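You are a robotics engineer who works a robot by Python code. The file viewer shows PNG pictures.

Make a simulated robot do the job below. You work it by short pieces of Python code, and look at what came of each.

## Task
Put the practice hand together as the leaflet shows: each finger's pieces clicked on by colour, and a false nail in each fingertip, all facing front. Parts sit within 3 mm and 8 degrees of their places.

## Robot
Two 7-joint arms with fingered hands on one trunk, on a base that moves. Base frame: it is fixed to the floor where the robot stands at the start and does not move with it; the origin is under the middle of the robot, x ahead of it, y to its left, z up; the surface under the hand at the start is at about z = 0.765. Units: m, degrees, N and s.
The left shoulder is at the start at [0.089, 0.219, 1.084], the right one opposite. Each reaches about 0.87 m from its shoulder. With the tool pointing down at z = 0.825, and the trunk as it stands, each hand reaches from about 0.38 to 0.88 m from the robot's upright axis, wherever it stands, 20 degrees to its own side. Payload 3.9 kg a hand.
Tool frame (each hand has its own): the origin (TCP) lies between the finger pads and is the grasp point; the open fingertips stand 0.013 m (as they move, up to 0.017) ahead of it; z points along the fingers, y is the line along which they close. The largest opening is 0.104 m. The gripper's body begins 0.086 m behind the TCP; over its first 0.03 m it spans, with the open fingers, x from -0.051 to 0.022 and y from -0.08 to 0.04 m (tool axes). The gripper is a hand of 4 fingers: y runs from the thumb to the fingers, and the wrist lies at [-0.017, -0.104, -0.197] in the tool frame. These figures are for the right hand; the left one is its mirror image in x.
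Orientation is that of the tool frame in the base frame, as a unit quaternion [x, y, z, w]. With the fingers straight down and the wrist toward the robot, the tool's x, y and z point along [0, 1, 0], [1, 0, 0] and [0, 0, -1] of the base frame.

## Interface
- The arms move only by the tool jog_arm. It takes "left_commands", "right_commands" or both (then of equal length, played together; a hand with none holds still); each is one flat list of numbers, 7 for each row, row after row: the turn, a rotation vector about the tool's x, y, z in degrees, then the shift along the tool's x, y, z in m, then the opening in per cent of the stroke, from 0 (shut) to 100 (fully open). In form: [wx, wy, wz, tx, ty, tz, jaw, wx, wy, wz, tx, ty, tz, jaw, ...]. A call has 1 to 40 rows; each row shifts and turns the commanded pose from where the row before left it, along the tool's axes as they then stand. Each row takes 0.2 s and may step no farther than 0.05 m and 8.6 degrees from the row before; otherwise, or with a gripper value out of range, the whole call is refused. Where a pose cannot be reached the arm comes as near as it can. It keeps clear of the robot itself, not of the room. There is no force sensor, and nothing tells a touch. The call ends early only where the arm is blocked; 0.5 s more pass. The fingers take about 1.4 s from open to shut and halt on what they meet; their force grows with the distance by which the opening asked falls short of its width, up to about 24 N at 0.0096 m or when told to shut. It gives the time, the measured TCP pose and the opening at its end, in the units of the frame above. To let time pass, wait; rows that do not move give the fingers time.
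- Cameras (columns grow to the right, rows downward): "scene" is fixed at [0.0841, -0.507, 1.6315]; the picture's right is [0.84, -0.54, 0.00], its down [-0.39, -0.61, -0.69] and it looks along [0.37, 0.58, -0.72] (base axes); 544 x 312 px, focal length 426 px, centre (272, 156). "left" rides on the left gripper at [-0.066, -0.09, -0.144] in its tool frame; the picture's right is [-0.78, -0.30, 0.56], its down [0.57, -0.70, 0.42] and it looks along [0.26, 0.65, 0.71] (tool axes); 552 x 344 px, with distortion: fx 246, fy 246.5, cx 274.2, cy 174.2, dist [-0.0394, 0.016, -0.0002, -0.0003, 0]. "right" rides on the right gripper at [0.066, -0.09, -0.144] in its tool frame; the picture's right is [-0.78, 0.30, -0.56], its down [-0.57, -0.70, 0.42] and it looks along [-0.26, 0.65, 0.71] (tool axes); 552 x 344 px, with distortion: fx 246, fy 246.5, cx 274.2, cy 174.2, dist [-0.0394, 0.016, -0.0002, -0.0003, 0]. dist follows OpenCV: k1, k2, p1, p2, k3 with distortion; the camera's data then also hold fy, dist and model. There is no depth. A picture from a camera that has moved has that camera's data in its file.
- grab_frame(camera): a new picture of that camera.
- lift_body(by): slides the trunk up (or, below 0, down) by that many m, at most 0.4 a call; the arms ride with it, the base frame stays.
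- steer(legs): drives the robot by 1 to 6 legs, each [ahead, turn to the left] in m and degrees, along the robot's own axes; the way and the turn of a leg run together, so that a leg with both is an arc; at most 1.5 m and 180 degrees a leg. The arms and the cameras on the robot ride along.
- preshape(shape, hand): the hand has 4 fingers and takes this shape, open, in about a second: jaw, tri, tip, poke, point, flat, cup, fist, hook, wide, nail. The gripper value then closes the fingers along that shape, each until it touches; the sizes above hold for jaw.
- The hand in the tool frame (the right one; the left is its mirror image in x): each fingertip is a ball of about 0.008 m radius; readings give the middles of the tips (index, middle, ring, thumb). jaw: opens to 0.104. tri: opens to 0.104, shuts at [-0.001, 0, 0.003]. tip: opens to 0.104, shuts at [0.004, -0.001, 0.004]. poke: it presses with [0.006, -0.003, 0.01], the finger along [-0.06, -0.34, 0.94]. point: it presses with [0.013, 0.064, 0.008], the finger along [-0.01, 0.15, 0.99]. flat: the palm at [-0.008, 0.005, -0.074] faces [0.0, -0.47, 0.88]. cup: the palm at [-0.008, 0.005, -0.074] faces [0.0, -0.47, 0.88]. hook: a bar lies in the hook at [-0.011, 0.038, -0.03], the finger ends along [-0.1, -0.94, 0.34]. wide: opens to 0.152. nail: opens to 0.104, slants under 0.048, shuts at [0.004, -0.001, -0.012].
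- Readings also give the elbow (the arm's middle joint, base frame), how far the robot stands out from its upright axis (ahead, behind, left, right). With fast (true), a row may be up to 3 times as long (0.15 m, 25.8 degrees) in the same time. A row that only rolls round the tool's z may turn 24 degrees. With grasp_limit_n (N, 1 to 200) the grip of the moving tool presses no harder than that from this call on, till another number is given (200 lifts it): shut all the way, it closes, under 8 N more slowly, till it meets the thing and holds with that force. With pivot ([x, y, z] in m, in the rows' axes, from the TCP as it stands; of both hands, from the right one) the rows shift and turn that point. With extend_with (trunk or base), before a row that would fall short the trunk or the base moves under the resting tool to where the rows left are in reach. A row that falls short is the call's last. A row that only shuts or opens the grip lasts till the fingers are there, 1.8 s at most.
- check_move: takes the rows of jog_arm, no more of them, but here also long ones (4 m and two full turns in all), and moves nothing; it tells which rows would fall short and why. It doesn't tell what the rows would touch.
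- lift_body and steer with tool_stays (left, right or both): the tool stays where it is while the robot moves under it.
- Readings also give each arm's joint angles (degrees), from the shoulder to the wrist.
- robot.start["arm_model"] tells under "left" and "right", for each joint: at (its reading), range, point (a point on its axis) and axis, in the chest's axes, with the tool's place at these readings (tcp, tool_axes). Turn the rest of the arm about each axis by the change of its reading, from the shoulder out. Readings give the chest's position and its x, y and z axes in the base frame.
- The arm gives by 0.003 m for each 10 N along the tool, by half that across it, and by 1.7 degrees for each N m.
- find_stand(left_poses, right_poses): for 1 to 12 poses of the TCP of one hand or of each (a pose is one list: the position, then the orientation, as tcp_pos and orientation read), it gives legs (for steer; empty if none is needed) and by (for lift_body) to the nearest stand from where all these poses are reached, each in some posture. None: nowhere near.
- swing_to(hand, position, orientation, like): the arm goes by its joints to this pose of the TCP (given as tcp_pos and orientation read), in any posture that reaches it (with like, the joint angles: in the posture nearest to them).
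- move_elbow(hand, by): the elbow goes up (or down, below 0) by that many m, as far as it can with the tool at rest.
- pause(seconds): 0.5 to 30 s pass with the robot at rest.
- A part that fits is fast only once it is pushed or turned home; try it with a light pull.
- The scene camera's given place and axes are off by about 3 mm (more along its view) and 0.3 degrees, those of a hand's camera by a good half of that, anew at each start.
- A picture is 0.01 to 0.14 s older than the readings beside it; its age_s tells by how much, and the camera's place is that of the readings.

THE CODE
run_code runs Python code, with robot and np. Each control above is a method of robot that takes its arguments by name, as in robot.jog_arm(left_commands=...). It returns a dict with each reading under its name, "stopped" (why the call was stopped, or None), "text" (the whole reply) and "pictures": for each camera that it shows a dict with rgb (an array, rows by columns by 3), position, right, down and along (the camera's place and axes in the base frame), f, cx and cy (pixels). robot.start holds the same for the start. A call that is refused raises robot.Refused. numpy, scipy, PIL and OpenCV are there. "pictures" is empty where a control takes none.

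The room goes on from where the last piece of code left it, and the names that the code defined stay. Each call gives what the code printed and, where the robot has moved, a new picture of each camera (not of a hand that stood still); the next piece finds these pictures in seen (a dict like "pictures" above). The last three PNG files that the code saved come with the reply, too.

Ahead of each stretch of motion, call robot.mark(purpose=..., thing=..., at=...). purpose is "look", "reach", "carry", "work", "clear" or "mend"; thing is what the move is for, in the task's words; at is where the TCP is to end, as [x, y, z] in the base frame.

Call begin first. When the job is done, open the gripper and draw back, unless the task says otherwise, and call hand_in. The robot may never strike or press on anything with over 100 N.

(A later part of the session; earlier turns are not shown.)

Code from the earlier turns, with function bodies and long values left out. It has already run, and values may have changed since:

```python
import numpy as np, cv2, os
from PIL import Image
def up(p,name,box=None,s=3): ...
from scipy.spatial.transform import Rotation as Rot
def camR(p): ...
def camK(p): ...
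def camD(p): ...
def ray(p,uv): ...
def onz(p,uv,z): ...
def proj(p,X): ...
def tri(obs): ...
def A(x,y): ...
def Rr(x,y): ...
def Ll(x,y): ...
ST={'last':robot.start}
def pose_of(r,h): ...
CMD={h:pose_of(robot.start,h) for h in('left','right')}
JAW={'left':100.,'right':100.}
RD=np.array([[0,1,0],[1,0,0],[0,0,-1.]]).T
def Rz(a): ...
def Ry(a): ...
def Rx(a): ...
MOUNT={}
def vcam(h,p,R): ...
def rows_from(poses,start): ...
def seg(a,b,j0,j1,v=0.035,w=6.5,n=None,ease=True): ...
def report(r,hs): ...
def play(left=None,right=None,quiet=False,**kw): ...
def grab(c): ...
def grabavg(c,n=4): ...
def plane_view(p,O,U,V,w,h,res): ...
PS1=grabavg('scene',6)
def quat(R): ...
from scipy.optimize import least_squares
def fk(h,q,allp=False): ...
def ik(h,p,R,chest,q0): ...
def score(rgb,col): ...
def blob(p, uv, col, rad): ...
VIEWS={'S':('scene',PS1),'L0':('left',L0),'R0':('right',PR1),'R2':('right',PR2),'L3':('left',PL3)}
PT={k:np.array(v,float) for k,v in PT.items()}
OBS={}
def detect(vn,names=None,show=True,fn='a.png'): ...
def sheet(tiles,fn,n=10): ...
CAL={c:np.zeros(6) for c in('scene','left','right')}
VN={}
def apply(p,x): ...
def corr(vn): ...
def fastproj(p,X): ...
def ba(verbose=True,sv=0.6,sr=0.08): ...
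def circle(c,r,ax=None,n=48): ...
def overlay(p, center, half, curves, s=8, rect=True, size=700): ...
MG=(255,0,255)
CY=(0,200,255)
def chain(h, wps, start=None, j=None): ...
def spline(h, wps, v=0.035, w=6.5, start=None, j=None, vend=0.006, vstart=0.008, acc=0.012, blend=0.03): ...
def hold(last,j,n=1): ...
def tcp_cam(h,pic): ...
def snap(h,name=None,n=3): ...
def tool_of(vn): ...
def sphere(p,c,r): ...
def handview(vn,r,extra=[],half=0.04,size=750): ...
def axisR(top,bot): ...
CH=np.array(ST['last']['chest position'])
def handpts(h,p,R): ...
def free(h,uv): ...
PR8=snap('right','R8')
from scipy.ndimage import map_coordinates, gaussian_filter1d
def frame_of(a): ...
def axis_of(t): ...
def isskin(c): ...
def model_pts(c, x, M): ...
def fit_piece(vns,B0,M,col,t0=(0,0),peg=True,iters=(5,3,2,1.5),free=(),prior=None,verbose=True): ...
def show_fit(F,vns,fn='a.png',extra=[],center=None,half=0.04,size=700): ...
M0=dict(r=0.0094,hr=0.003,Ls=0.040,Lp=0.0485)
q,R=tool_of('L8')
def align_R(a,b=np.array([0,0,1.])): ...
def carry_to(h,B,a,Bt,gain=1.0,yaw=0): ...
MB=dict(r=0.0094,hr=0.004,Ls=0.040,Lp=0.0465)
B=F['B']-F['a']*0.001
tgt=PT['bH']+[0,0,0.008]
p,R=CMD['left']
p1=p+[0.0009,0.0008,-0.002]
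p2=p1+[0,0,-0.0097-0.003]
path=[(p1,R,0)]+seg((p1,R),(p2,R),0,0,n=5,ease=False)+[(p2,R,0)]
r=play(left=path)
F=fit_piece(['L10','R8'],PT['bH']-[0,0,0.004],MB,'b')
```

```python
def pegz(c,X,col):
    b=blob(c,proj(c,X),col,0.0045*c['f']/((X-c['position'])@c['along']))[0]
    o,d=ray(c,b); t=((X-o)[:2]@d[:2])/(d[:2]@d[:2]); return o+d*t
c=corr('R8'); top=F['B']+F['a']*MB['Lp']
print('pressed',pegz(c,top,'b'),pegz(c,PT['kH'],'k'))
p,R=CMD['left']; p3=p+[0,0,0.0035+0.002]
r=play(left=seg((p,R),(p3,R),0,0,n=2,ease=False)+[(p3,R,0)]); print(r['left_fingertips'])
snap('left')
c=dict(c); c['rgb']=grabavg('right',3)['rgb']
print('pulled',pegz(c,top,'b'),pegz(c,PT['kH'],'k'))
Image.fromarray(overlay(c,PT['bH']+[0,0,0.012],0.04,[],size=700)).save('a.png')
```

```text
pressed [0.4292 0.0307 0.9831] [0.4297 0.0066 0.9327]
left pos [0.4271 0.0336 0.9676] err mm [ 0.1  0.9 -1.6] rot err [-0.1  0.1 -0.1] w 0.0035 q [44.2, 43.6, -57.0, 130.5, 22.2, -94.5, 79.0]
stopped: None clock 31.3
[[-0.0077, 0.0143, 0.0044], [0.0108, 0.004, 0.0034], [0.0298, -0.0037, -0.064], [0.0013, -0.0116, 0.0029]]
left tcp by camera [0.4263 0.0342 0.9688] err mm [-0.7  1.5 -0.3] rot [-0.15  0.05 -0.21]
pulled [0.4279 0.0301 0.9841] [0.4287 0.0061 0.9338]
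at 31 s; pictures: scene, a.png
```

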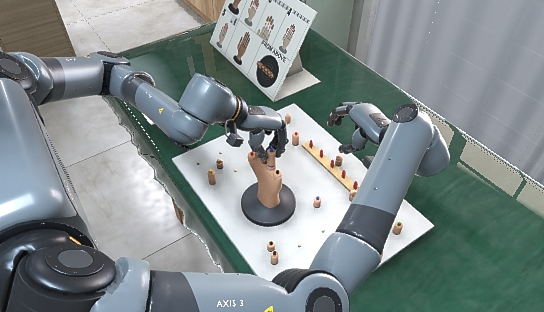

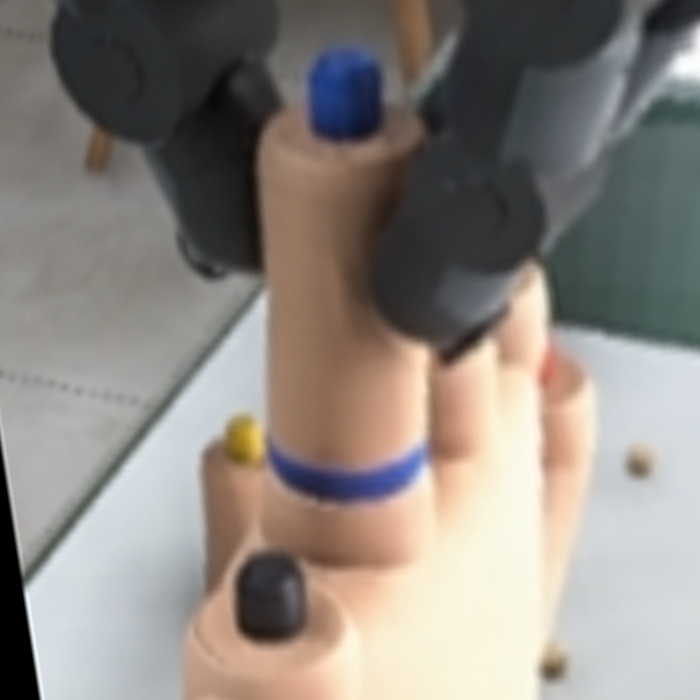

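```python
for k in [k for k in OBS if k[0] in('L9','L10') and k[1] in('rH','yH','gH','gL')]: OBS.pop(k)
VIEWS['R8']=('right',PR8)
ba(False,sv=0.9,sr=0.12); print({k:PT[k] for k in PT if k[1]=='H'})
FROZEN={'bL'}
def release(h,jaw=36,dz=-0.0015):
    p,R=CMD[h]; p=p+[0,0,dz]
    return [(p,R,jaw*0.6),(p,R,jaw),(p,R,jaw),(p,R,jaw)]
OFF={'left':np.array([-0.002,0.002,0]),'right':np.array([0.002,0.002,0])}
def grasp_pose(h,X,z,yaw):
    R=Rz(yaw)@RD; g=np.array([X[0],X[1],z])-R@OFF[h]; return g,R
robot.mark(purpose='clear',thing='blue long finger piece',at=(CMD['left'][0]+[0,0,0.05]).tolist())
r=play(left=release('left'),quiet=True); print(r['left_width'])
g,Rg=grasp_pose('left',PT['gL'],0.814,-25)
p,R=CMD['left']
robot.mark(purpose='reach',thing='green long finger piece',at=g.tolist())
path=spline('left',[(p+[0,0,0.06],R,36),(np.array([0.47,0.19,1.02]),Rz(-15)@RD,40),(g+[0,0.01,0.07],Rg,42),(g+[0,0,0.03],Rg,42),(g,Rg,42)])
print(len(path),robot.check_move(left_commands=rows_from(path,CMD['left']))['text'])
r=play(left=path)
snap('left','L11'); snap('right','R11')
PT['bL2']=PT['bH']+[0,0,0.043]
T=detect('L11',['gL','rL','rN1','rN2','rN3','rN4'])+detect('R11',['gL','rL','yL','yH','gH','kH','bL2'])
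sheet(T,'b.png',7)
q,R=tool_of('L11'); X=PT['gL']; print('in tool',R.T@(X-q))
im1=handview('L11',r,[(circle(X-[0,0,0.004],0.0094),MG),(circle([X[0],X[1],0.7795],0.0094),MG)])
im2=overlay(corr('R11'),[0.43,0.055,0.96],0.06,[],size=750)
sheet([im1,im2],'a.png',2)
```

```text
{'rH': array([0.4267, 0.1114, 0.9008]), 'yH': array([0.427 , 0.0784, 0.9393]), 'gH': array([0.4279, 0.0545, 0.944 ]), 'bH': array([0.429 , 0.0308, 0.9395]), 'kH': array([0.4298, 0.0068, 0.9328])}
0.0373
18 every row is in reach
left fingertips at the last pose, as now bent (base frame): [[0.504, 0.168, 0.811], [0.512, 0.186, 0.811], [0.489, 0.218, 0.869], [0.458, 0.2, 0.812]]
left pos [0.4822 0.1883 0.8138] err mm [-0.5  0.8 -0.2] rot err [ 0.1  0.2 -0. ] w 0.0428 q [21.3, 56.0, -43.3, 111.6, 37.4, -51.9, 29.2]
stopped: None clock 37.1
left tcp by camera [0.481  0.1889 0.8137] err mm [-1.7  1.3 -0.3] rot [-0.01  0.16 -0.1 ]
right tcp by camera [ 0.5712 -0.0183  0.9913] err mm [-0.8 -0.3  1.3] rot [ 0.22  0.06 -0.02]
in tool [-0.0025  0.0041 -0.0162]
at 37 s; pictures: scene, left, b.png, a.png
```

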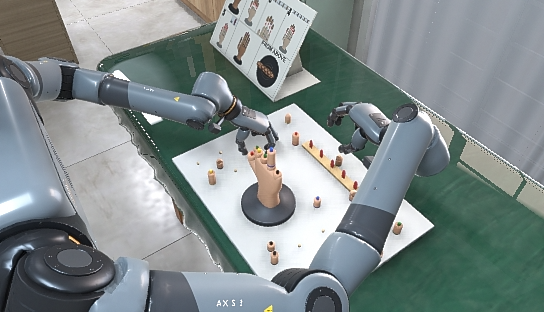

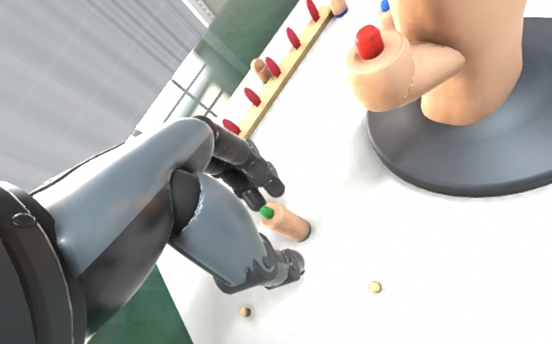

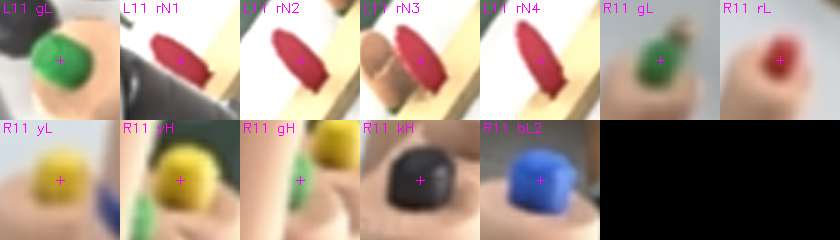

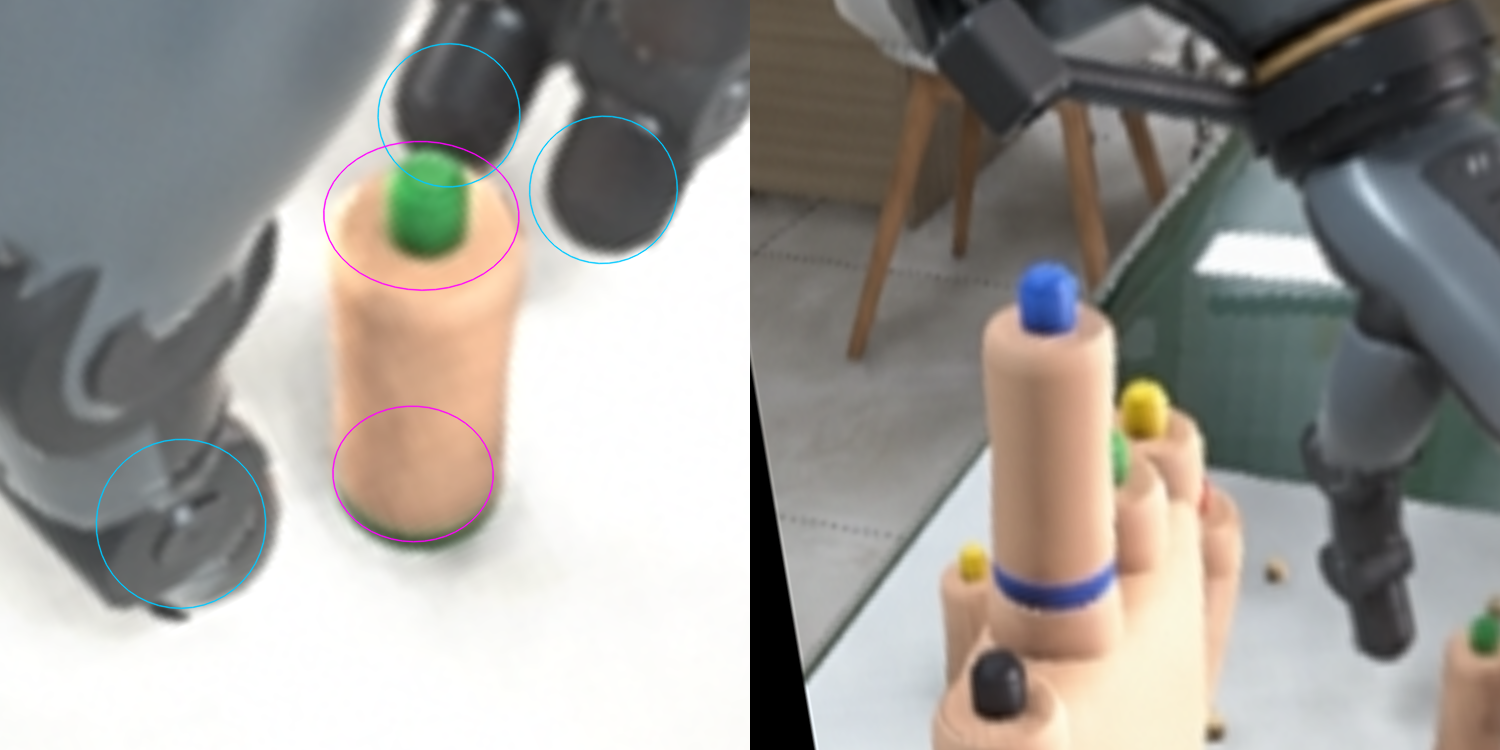

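```python
for k in [('R11','gH'),('L11','rN1'),('R11','bL2')]: OBS.pop(k,None)
T=detect('L11',['rH']); ba(False,sv=0.9,sr=0.12); print({k:PT[k] for k in PT if k[1]=='H'})
r=play(left=[(*CMD['left'],0)],grasp_limit_n=14); print(r['left_fingertips'])
p0,R0_=CMD['left']
hov=np.array([0.428,0.062,1.03])
robot.mark(purpose='carry',thing='green long finger piece',at=[0.427,0.055,0.974])
path=spline('left',[(p0+[0,0,0.06],R0_,0),(np.array([0.475,0.175,1.02]),Rz(-15)@RD,0),(hov,RD,0)],vstart=0.004,acc=0.008)
r=play(left=path); print(r['left_fingertips'])
snap('left','L12'); snap('right','R12')
T+=detect('L12',['rN4','rN5','bM','gM','kM','rH','yH','gH','kH','bL2'])+detect('R12',['rL','yL','yH','kH','bL2'])
sheet(T,'b.png',8)
ba(False,sv=0.9,sr=0.12)
MG_=dict(r=0.0097,hr=0.004,Ls=0.043,Lp=0.050)
F=fit_piece(['L12','R12'],hov+[0.002,-0.002,-0.0345],MG_,'g',free=('r','Lp'))
show_fit(F,['L12','R12'],half=0.05)
q,R=tool_of('L12'); print('in tool',R.T@(F['B']-q),R.T@F['a']); print({k:PT[k] for k in PT if k[1]=='H' or k=='bL2'})
```

```text
{'rH': array([0.4257, 0.1102, 0.9026]), 'yH': array([0.4264, 0.078 , 0.9393]), 'gH': array([0.4274, 0.0542, 0.944 ]), 'bH': array([0.4285, 0.0305, 0.9394]), 'kH': array([0.4293, 0.0065, 0.9327])}
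left pos [0.4826 0.1882 0.8136] err mm [-0.1  0.7 -0.4] rot err [ 0.   0.2 -0. ] w 0.0105 q [21.3, 55.9, -43.3, 111.5, 37.4, -51.9, 29.2]
stopped: None clock 38.8
[[-0.0082, 0.0133, 0.0048], [0.0106, 0.007, 0.0033], [0.0296, -0.0071, -0.0535], [0.001, -0.0176, 0.0027]]
left pos [0.4277 0.062  1.0296] err mm [-0.3  0.  -0.4] rot err [-0.2 -0.2  0. ] w 0.0069 q [49.0, 46.1, -46.9, 132.4, 37.0, -102.3, 74.1]
stopped: None clock 42.4
[[-0.0082, 0.0133, 0.0048], [0.0117, 0.0041, 0.0028], [0.03, -0.0049, -0.0636], [0.0002, -0.0152, 0.0023]]
left tcp by camera [0.4267 0.062  1.0296] err mm [-1.3  0.  -0.4] rot [-0.29 -0.08 -0.15]
right tcp by camera [ 0.5713 -0.0186  0.9914] err mm [-0.7 -0.6  1.4] rot [ 0.23  0.05 -0.02]
bottom [0.4283 0.0589 0.9974] tilt [-0.6 -1.4] {'r': np.float64(0.0097), 'Lp': np.float64(0.0496)} n 52 pegs 2 med 0.39
in tool [-0.0032  0.001   0.0324] [-0.0295 -0.0083 -0.9995]
{'rH': array([0.4256, 0.1099, 0.9027]), 'yH': array([0.4264, 0.0778, 0.9394]), 'gH': array([0.4274, 0.0539, 0.944 ]), 'bH': array([0.4285, 0.0302, 0.9395]), 'kH': array([0.4293, 0.0062, 0.9329]), 'bL2': array([0.4283, 0.0302, 0.9831])}
at 42 s; pictures: scene, left, b.png, a.png
```

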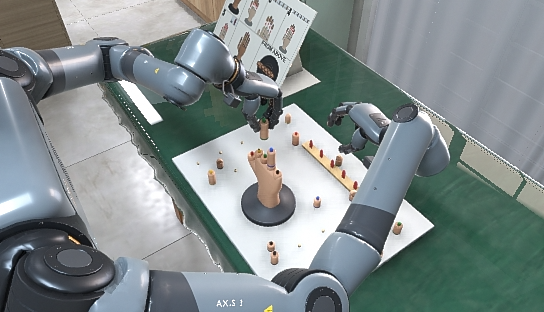

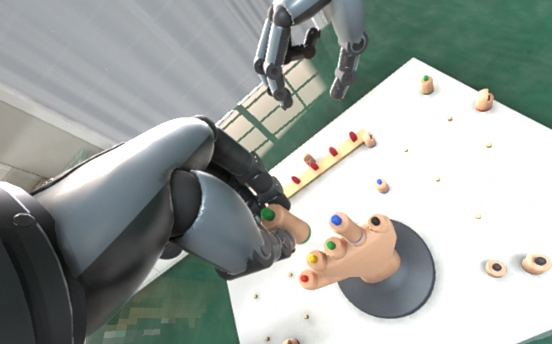

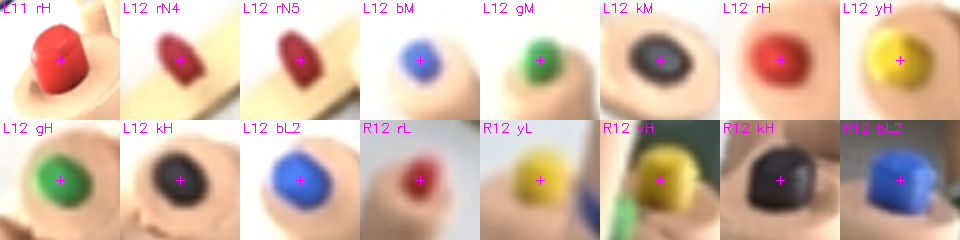

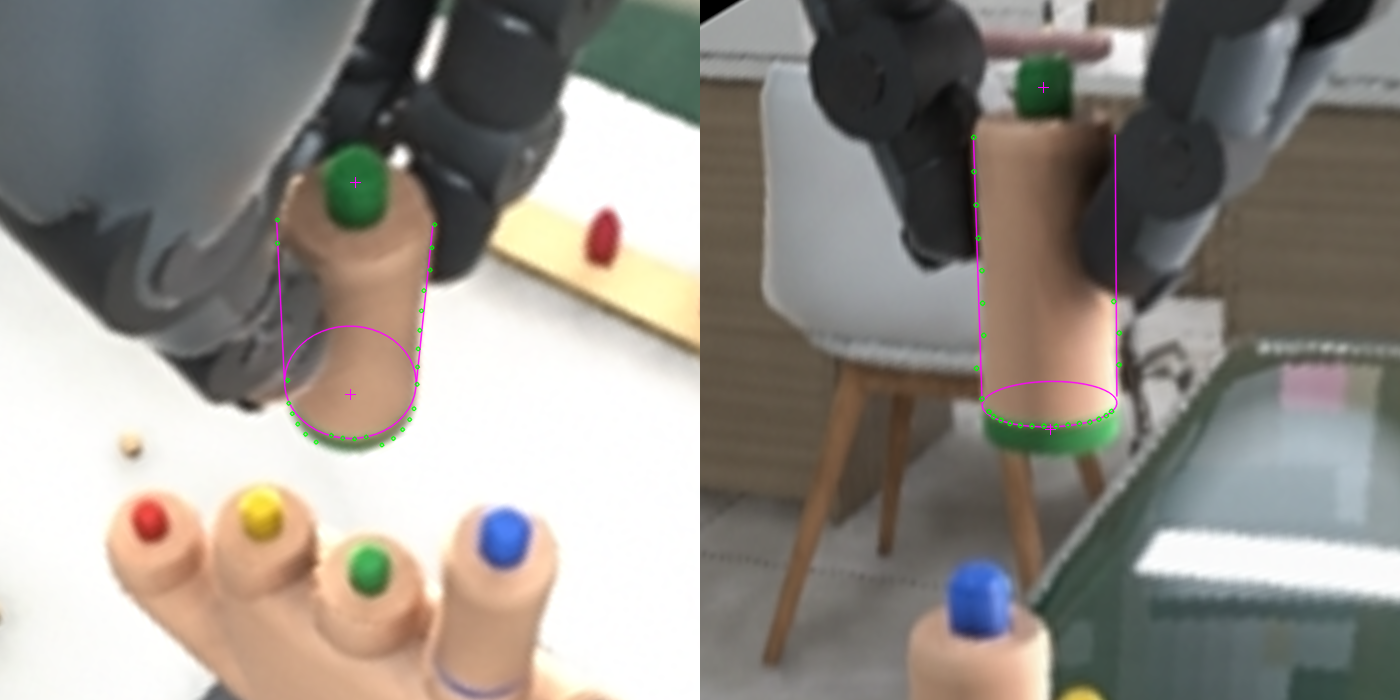

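```python
NV=[12]
def both(refL,refR,fn='b.png'):
    NV[0]+=1; a,b='L%d'%NV[0],'R%d'%NV[0]
    snap('left',a); snap('right',b)
    T=detect(a,refL)+detect(b,refR); sheet(T,fn,max(len(T),1))
    vfit(a); vfit(b); return a,b
def vfit(v,sv=0.9,sr=0.12):
    # pose of one view from the fixed points
    cam,p=VIEWS[v]; ks=[n for a,n in OBS if a==v and n in PT]
    if not ks: return
    X=np.array([PT[k] for k in ks]); U=np.array([OBS[(v,k)] for k in ks]); W=np.array([1.0 if k[1]=='N' else 0.3 for k in ks])[:,None]
    f=lambda x:np.r_[((fastproj(apply(p,CAL[cam]+x),X)-U)/W).ravel(),x/[sv,sv,sv,sr,sr,sr]]
    s=least_squares(f,np.zeros(6),loss='cauchy',f_scale=2); VN[v]=s.x
    e=np.linalg.norm(fastproj(corr(v),X)-U,axis=1); print(v,s.x.round(2),dict(zip(ks,e.round(1).tolist())))
    for k,ee in zip(ks,e):
        if ee>(2.5 if k[1]=='N' else 1.0): OBS.pop((v,k))
def approach(h,F,peg,gap=0.0075,up_=0.02):
    tgt=np.array(peg)+[0,0,gap]; p,R=carry_to(h,F['B'],F['a'],tgt); p0=CMD[h][0]
    mid=p.copy(); mid[2]=max(p[2]+0.004,p0[2]-0.010)
    r=play(**{h:spline(h,[(mid,R,JAW[h]),(p,R,JAW[h])],v=0.02,vend=0.004,acc=0.006,blend=0.006)}); print(r[h+'_fingertips'])
    return tgt
def check(vs,B0,M,col,peg,**kw):
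    F=fit_piece(vs,B0,M,col,**kw); print('off mm',((F['B']-peg)*1000).round(1))
    show_fit(F,vs,extra=[(circle(peg-[0,0,0.004],M['r']),CY),(peg,CY)],size=600); return F
MG_=F['M']
tgt=approach('left',F,PT['gH'])
vs=both(['rN4','rN5','bM','gM','kM','kH','bL2'],['rL','yL','kH','bL2'])
F=check(vs,tgt,MG_,'g',PT['gH'])
```

```text
left pos [0.4273 0.0577 0.9835] err mm [-0.2 -0.2 -0.6] rot err [ 0.2 -0.  -0. ] w 0.0068 q [45.0, 46.6, -51.6, 131.2, 31.9, -96.6, 75.7]
stopped: None clock 44.1
[[-0.0082, 0.0133, 0.0048], [0.0117, 0.0041, 0.0028], [0.03, -0.0049, -0.0636], [-0.0003, -0.0139, 0.002]]
left tcp by camera [0.4245 0.0577 0.9847] err mm [-3.  -0.2  0.6] rot [ 0.12  0.01 -0.17]
right tcp by camera [ 0.5713 -0.0183  0.9915] err mm [-0.7 -0.3  1.5] rot [ 0.21  0.04 -0.03]
L13 [-0.59 -0.53  1.   -0.03 -0.01  0.02] {'rN4': 0.2, 'rN5': 0.3, 'bM': 0.2, 'gM': 0.1, 'kM': 0.1, 'kH': 0.1, 'bL2': 0.2}
R13 [0.27 0.55 0.64 0.01 0.04 0.  ] {'rL': 0.2, 'yL': 0.2, 'kH': 0.4, 'bL2': 0.3}
bottom [0.4263 0.0547 0.9511] tilt [ 1.5 -1.1] {} n 42 pegs 2 med 0.5
off mm [-1.1  0.8  7.1]
at 44 s; pictures: scene, left, b.png, a.png
```

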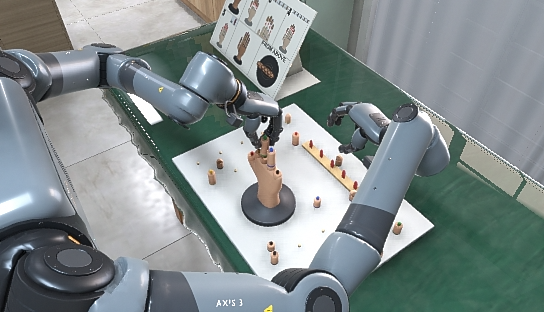

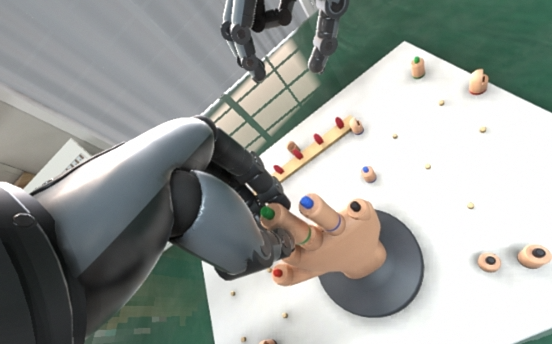

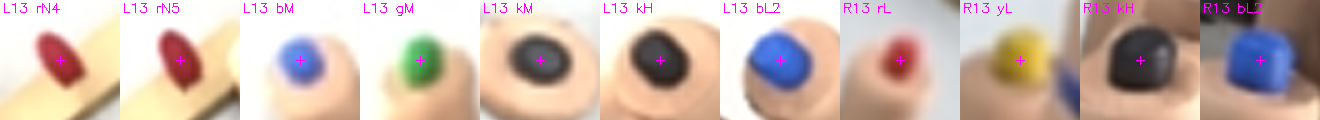

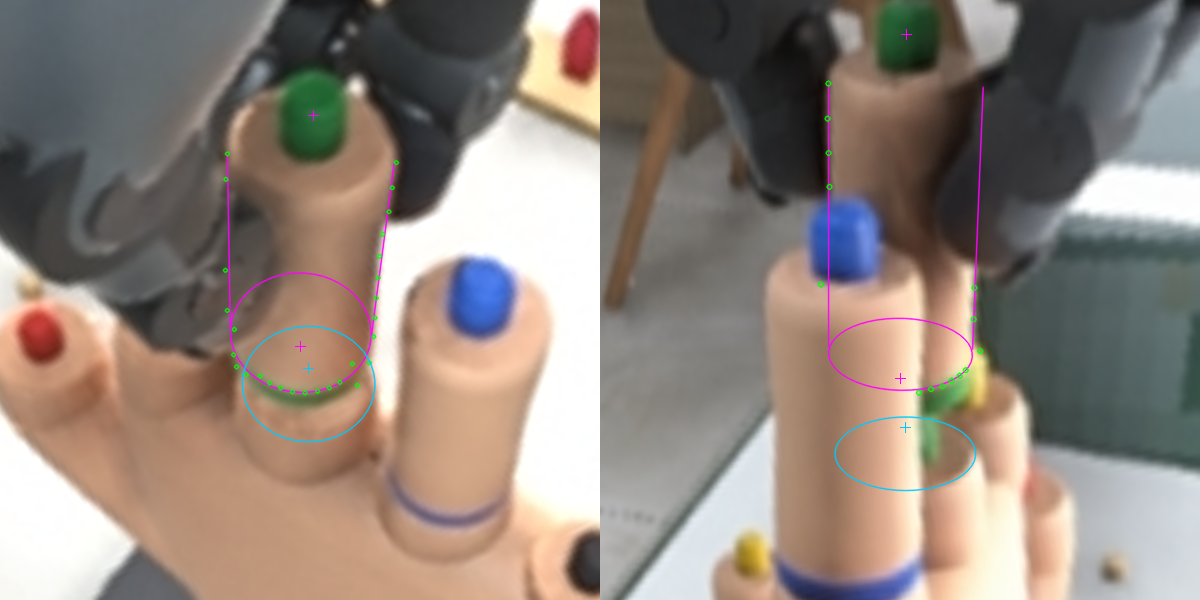

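```python
def press(h,F,peg,thing,watch,col,ref,over=0.0035,pull=0.002,seat=0.004):
    j=JAW[h]; z0=F['B'][2]
    p1,R=carry_to(h,F['B'],F['a'],[peg[0],peg[1],max(z0-0.0015,min(z0,peg[2]+0.005))]); zb=max(z0-0.0015,min(z0,peg[2]+0.005))
    p2=p1-[0,0,zb-(peg[2]-seat)+over]
    robot.mark(purpose='work',thing=thing,at=p2.tolist())
    n=max(3,int(np.ceil((p1[2]-p2[2])/0.0026)))
    r=play(**{h:[(p1,R,j)]+seg((p1,R),(p2,R),j,j,n=n,ease=False)+[(p2,R,j)]}); print(r[h+'_fingertips'])
    return measure_top(watch,peg,F['M'],col,ref,'pressed',seat)
def measure_top(watch,peg,M,col,ref,label,seat=0.004):
    c=dict(corr(watch)); c['rgb']=grabavg(VIEWS[watch][0],3)['rgb']
    top=np.array(peg)+[0,0,M['Lp']-seat]; a=pegz(c,top,col); b=pegz(c,PT[ref],ref[0])
    d=((a-top)-(b-PT[ref]))*1000; print(label,'top off its place (mm)',d.round(1))
    return d,overlay(c,np.array(peg)+[0,0,M['Lp']/2-0.005],0.035,[],size=500)
def pull(h,F,peg,watch,col,ref,by=0.0055):
    j=JAW[h]; p,R=CMD[h]; p3=p+[0,0,by]
    r=play(**{h:seg((p,R),(p3,R),j,j,n=2,ease=False)+[(p3,R,j)]})
    return measure_top(watch,peg,F['M'],col,ref,'pulled')
d1,i1=press('left',F,PT['gH'],'green long finger piece',vs[1],'g','bL2')
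ims=[i1]
if abs(d1[2])<1.2:
    d2,i2=pull('left',F,PT['gH'],vs[1],'g','bL2'); ims.append(i2)
c=grabavg('left',3); ims.append(overlay(apply(c,CAL['left']),PT['gH']+[0,0,0.015],0.035,[],size=500))
sheet(ims,'a.png',len(ims))
```

```text
left pos [0.4259 0.0595 0.9725] err mm [-1.8  1.8  3. ] rot err [ 0.1 -0.3 -0.1] w 0.0072 q [42.7, 47.4, -52.9, 131.7, 27.9, -93.5, 76.4]
stopped: None clock 45.8
[[-0.0082, 0.0133, 0.0048], [0.0117, 0.0041, 0.0028], [0.03, -0.0049, -0.0636], [-0.0003, -0.0139, 0.002]]
pressed top off its place (mm) [0.3 0.1 0.2]
left pos [0.4275 0.0575 0.9745] err mm [-0.2 -0.2 -0.5] rot err [ 0.2 -0.1 -0.1] w 0.0066 q [43.0, 47.2, -52.7, 131.6, 28.4, -93.9, 76.3]
stopped: None clock 46.5
pulled top off its place (mm) [0.4 0.2 0.1]
at 47 s; pictures: scene, left, a.png
```

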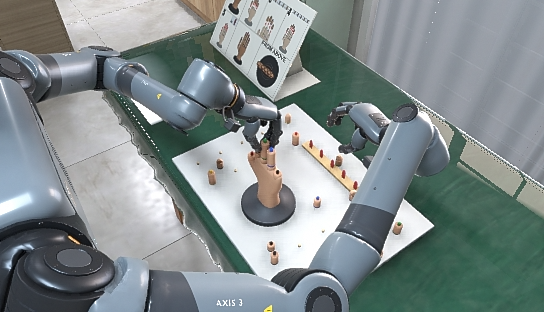

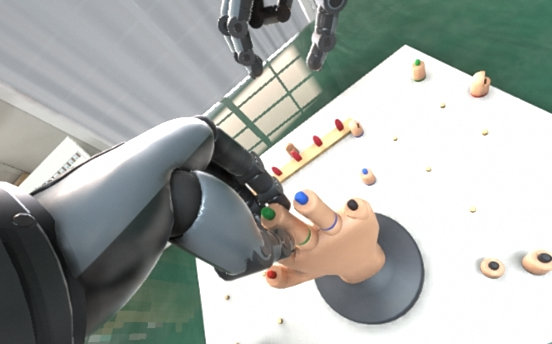

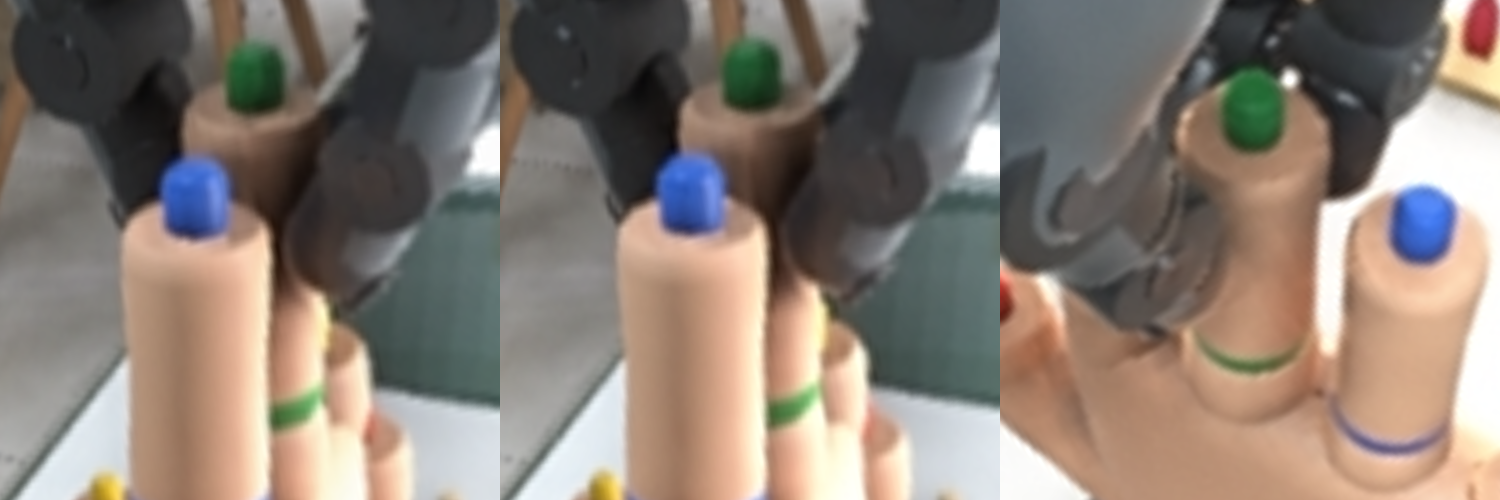

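```python
PT['gL2']=PT['gH']+[0,0,MG_['Lp']-0.004]
for k in('bL','gL'): FROZEN.add(k)
def watch_search(h,ctr,tg,azs,els,Ds,yaws,q0,clearf,pits=(0,15,30,45),rols=(-30,-15,0,15,30,45),top=12):
    res=[]
    for az in azs:
      for el in els:
        for D in Ds:
          cp=ctr-D*np.array([np.cos(np.radians(az))*np.cos(np.radians(el)),np.sin(np.radians(az))*np.cos(np.radians(el)),-np.sin(np.radians(el))])
          for yaw in yaws:
            for pit in pits:
              for rol in rols:
                R=Rz(yaw)@Ry(-pit)@Rx(rol)@RD; p=cp-R@MOUNT[h][0]; c=vcam(h,p,R)
                if np.min((tg-cp)@c['along'])<0.1: continue
                uv=fastproj(c,tg)
                if not all(free(h,x) for x in uv): continue
                hp=handpts(h,p,R); cl=clearf(hp)
                if cl<0.04 or hp[:,2].min()<0.86: continue
                q,e,m=ik(h,p,R,CH,q0)
                if e<2: res.append((round(m),az,el,D,yaw,pit,rol,p.round(3),round(cl,3),uv[1].round(),q.round()))
    res.sort(key=lambda t:-t[0])
    for o in res[:top]: print(*o)
    return res
tg=np.array([[0.429,0.01,0.93],[0.428,0.055,0.97],[0.426,0.11,0.90],[0.426,0.11,1.0],[0.428,0.055,1.05]])
res=watch_search('right',np.array([0.427,0.07,0.95]),tg,(120,125),(20,30),(0.25,0.28),range(60,121,15),np.array(ST['last']['right_joint angles']),lambda hp:np.min(np.maximum(-hp[:,1],hp[:,0]-0.50)),top=20)
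```

```text
33 120 30 0.25 60 0 45 [ 0.532 -0.012  0.927] 0.049 [117. 159.] [ 61.  25. -38.  51. 107. -82. -20.]
31 120 30 0.25 75 15 30 [0.554 0.01  0.946] 0.047 [119. 139.] [ 67.  19. -33.  42. 106. -84. -46.]
30 120 30 0.28 60 15 45 [ 0.563 -0.004  0.97 ] 0.052 [107. 207.] [ 64.  20. -24.  41. 106. -85. -32.]
29 120 30 0.28 60 0 45 [ 0.545 -0.034  0.942] 0.062 [119. 159.] [ 64.  25. -37.  45. 108. -86. -23.]
26 120 30 0.28 75 15 30 [ 0.567 -0.013  0.961] 0.06 [121. 141.] [ 71.  18. -29.  32. 104. -89. -50.]
24 120 30 0.28 90 30 15 [0.575 0.016 1.   ] 0.048 [113. 154.] [ 73.  15. -20.  31. 105. -91. -68.]
at 47 s; pictures: none, as the robot has not moved
```

```python
def let_go(h,thing,jaw=36):
    robot.mark(purpose='clear',thing=thing,at=(CMD[h][0]+[0,0,0.05]).tolist())
    r=play(**{h:release(h,jaw)},quiet=True); return r
let_go('left','green long finger piece')
g,Rg=grasp_pose('left',PT['rL'],0.805,0)
p,R=CMD['left']
robot.mark(purpose='reach',thing='red thumb piece',at=g.tolist())
path=spline('left',[(p+[0,0,0.06],R,36),(np.array([0.53,0.19,1.02]),RD,40),(g+[-0.01,0.01,0.09],Rg,42),(g+[0,0,0.035],Rg,42),(g,Rg,42)])
print(len(path),robot.check_move(left_commands=rows_from(path,CMD['left']))['text'])
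r=play(left=path)
snap('left','L14')
T=detect('L14',['rL','rN1','rN2','rN3','rN4','rN5']); vfit('L14')
sheet(T,'b.png',7)
q,R=tool_of('L14'); X=PT['rL']; print('in tool',R.T@(X-q))
im1=handview('L14',r,[(circle(X-[0,0,0.004],0.0099),MG),(circle([X[0],X[1],0.7795],0.0099),MG)],size=600)
im2=overlay(corr('L14'),[0.66,0.055,0.795],0.025,[],size=600)
sheet([im1,im2],'a.png',2)
```

```text
19 every row is in reach
left fingertips at the last pose, as now bent (base frame): [[0.633, 0.174, 0.802], [0.633, 0.194, 0.802], [0.599, 0.214, 0.86], [0.579, 0.184, 0.803]]
left pos [0.6067 0.1832 0.8039] err mm [ 0.8 -0.3 -1.1] rot err [ 0.2  0.  -0.3] w 0.0431 q [39.8, 39.9, -51.5, 82.5, 27.7, -56.6, 51.6]
stopped: None clock 52.4
left tcp by camera [0.6045 0.1836 0.8043] err mm [-1.4  0.1 -0.7] rot [ 0.23 -0.11 -0.34]
L14 [-0.22 -0.59  0.25  0.03 -0.02 -0.  ] {'rN1': 0.5, 'rN2': 0.4, 'rN3': 0.2, 'rN4': 0.3}
in tool [-0.002   0.0027 -0.0133]
at 52 s; pictures: scene, left, b.png, a.png
```

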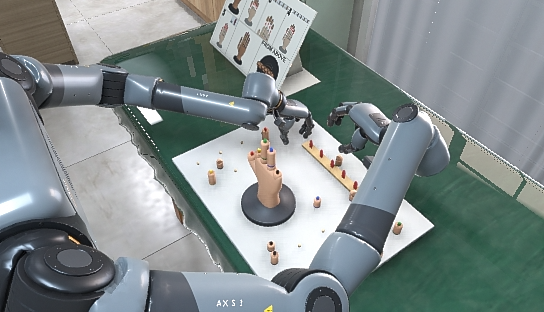

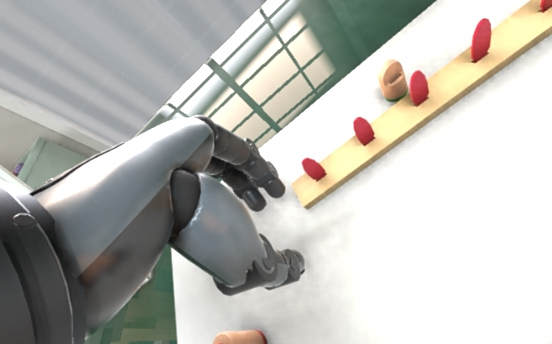

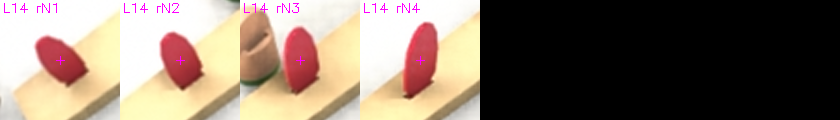

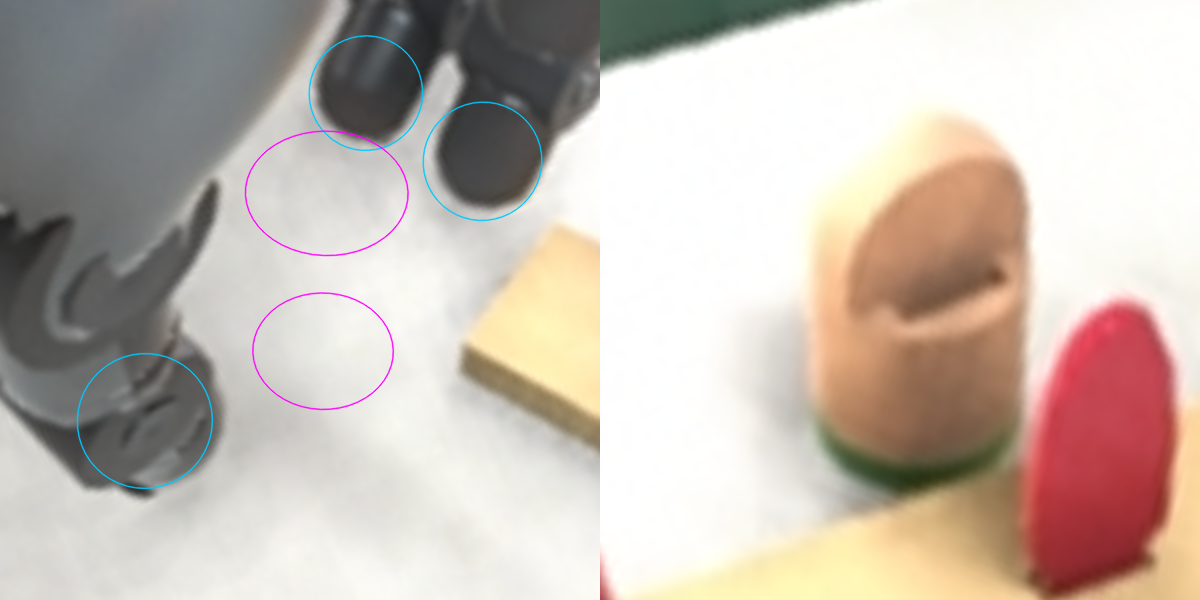

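```python
PS14=grabavg('scene',4); PR14=grabavg('right',3)
up(PS14,'a.png',(220,90,340,190),10)
up(PR14,'b.png',(60,120,300,320),5)
up(VIEWS['L14'][1],'c.png',(160,230,360,344),6)
for x in path[-9:]: print(x[0].round(4),round(x[2],1))
```

```text
[0.5755 0.1924 0.9337] 41.4
[0.5907 0.1926 0.9029] 41.9
[0.6002 0.1892 0.8713] 42.0
[0.6043 0.1851 0.8475] 42.0
[0.6057 0.1837 0.8317] 42.0
[0.6059 0.1835 0.8228] 42.0
[0.6059 0.1835 0.8169] 42.0
[0.6059 0.1835 0.8109] 42.0
[0.6059 0.1835 0.805 ] 42.0
at 52 s; pictures: a.png, b.png, c.png
```

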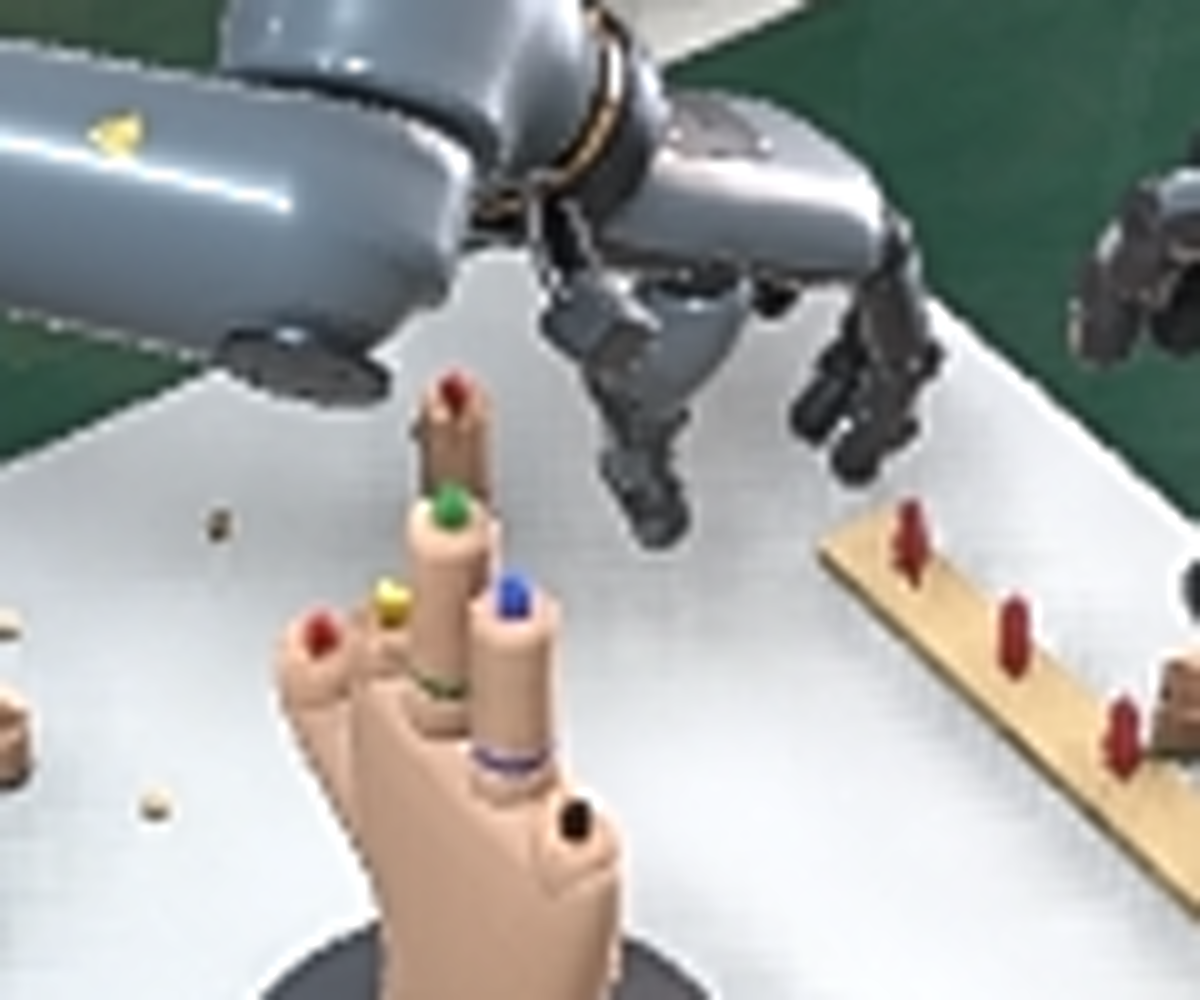

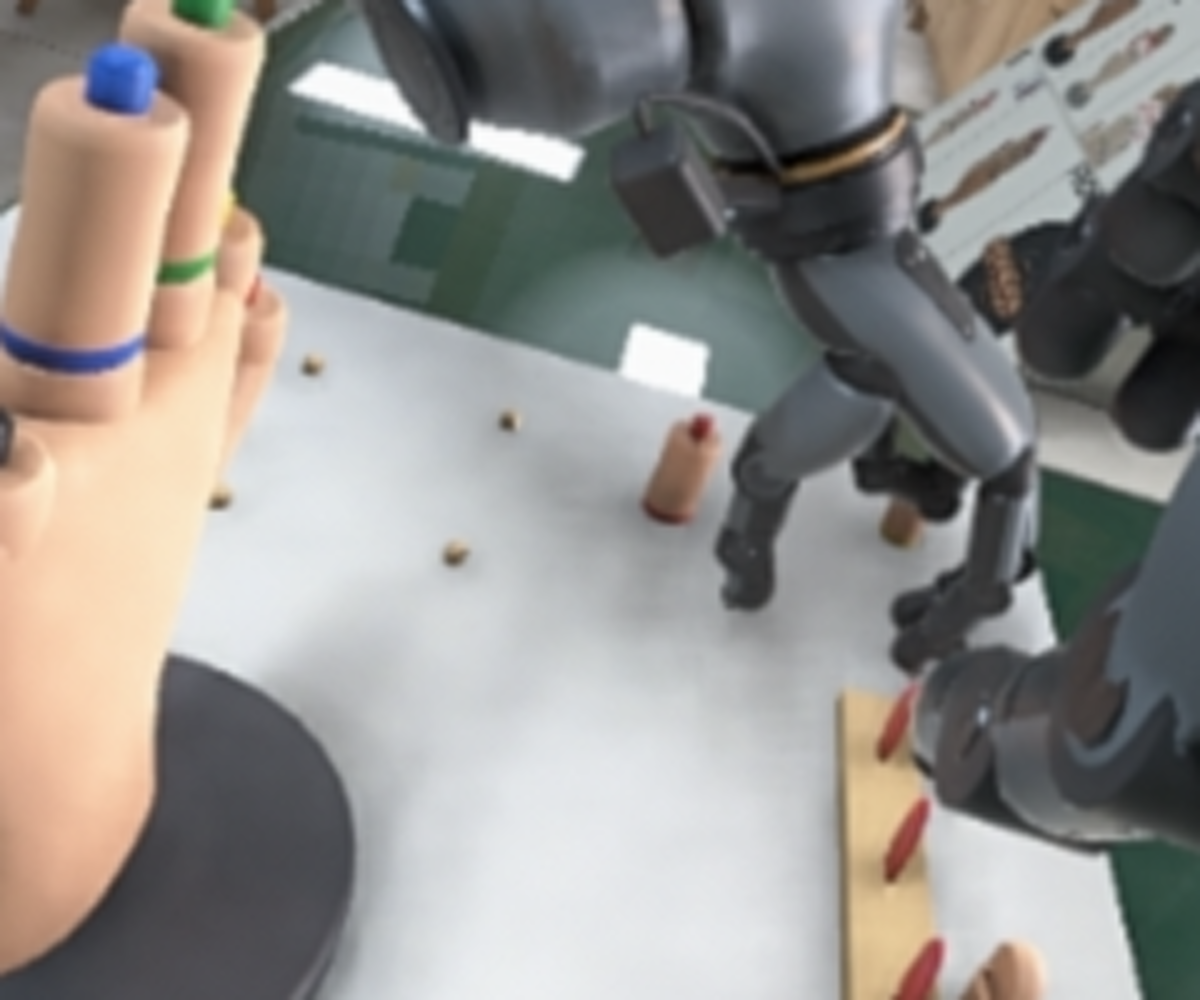

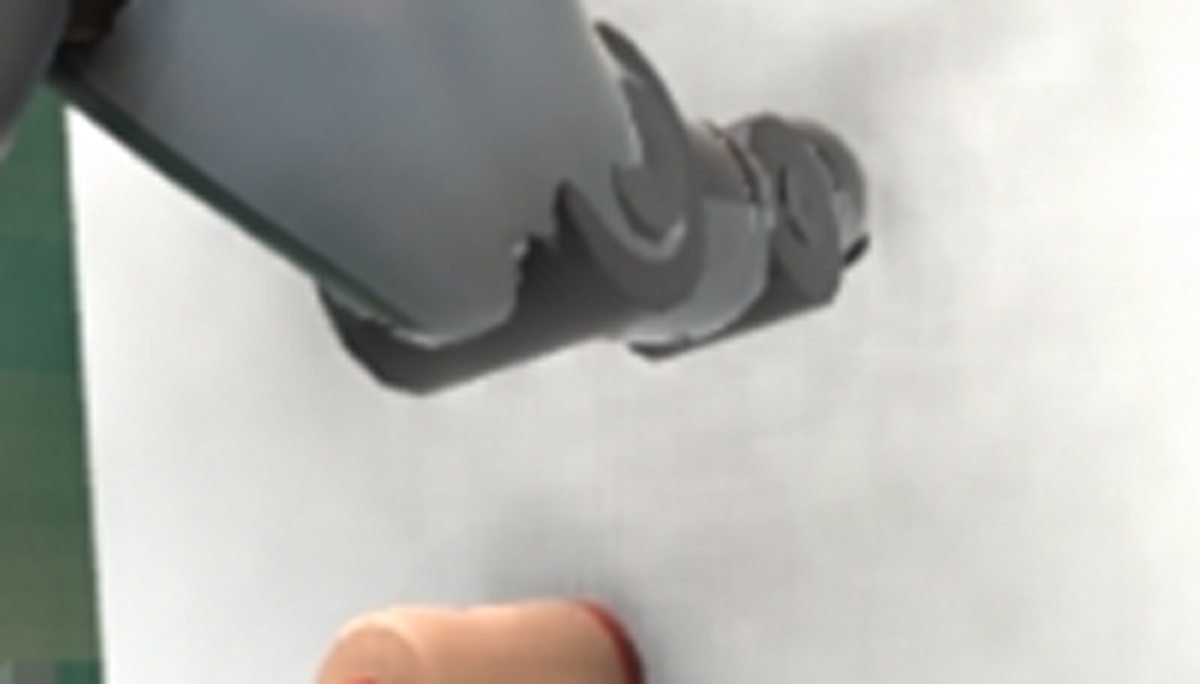

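```python
VIEWS['S14']=('scene',PS14); VIEWS['R14']=('right',PR14)
T=detect('R14',['kH','bL2','gL2','yL']); vfit('R14')
b1=blob(PS14,(265,129),'r',2)[0]; b2=blob(PR14,(200,205),'r',3)[0]
X,e=tri([(corr('S14'),b1),(corr('R14'),b2)]); print(X,e)
for k in [k for k in OBS if k[1]=='rL']: OBS.pop(k)
PT['rL']=X
MR=dict(r=0.0099,hr=0.004,Ls=0.031,Lp=0.0383)
ex=[(circle(X-[0,0,0.004],0.0099),MG),(circle([X[0],X[1],0.7795],0.0099),MG),(circle([0.5505,0.267,0.782],0.003),CY)]
sheet([overlay(corr(v),[X[0],X[1],0.80],0.04,ex,size=500) for v in('S14','R14','L14')],'a.png',3)
up(np.hstack([PS1['rgb'][90:312,160:430],PS14['rgb'][90:312,160:430]]),'b.png',None,3)
```

```text
R14 [-0.65 -0.55 -0.21 -0.01 -0.06  0.03] {'kH': 0.1, 'bL2': 0.3, 'gL2': 0.6, 'yL': 0.0}
[0.5457 0.243  0.817 ] [array([ 0. , -0.1]), array([-0.1,  0.1])]
at 52 s; pictures: a.png, b.png
```

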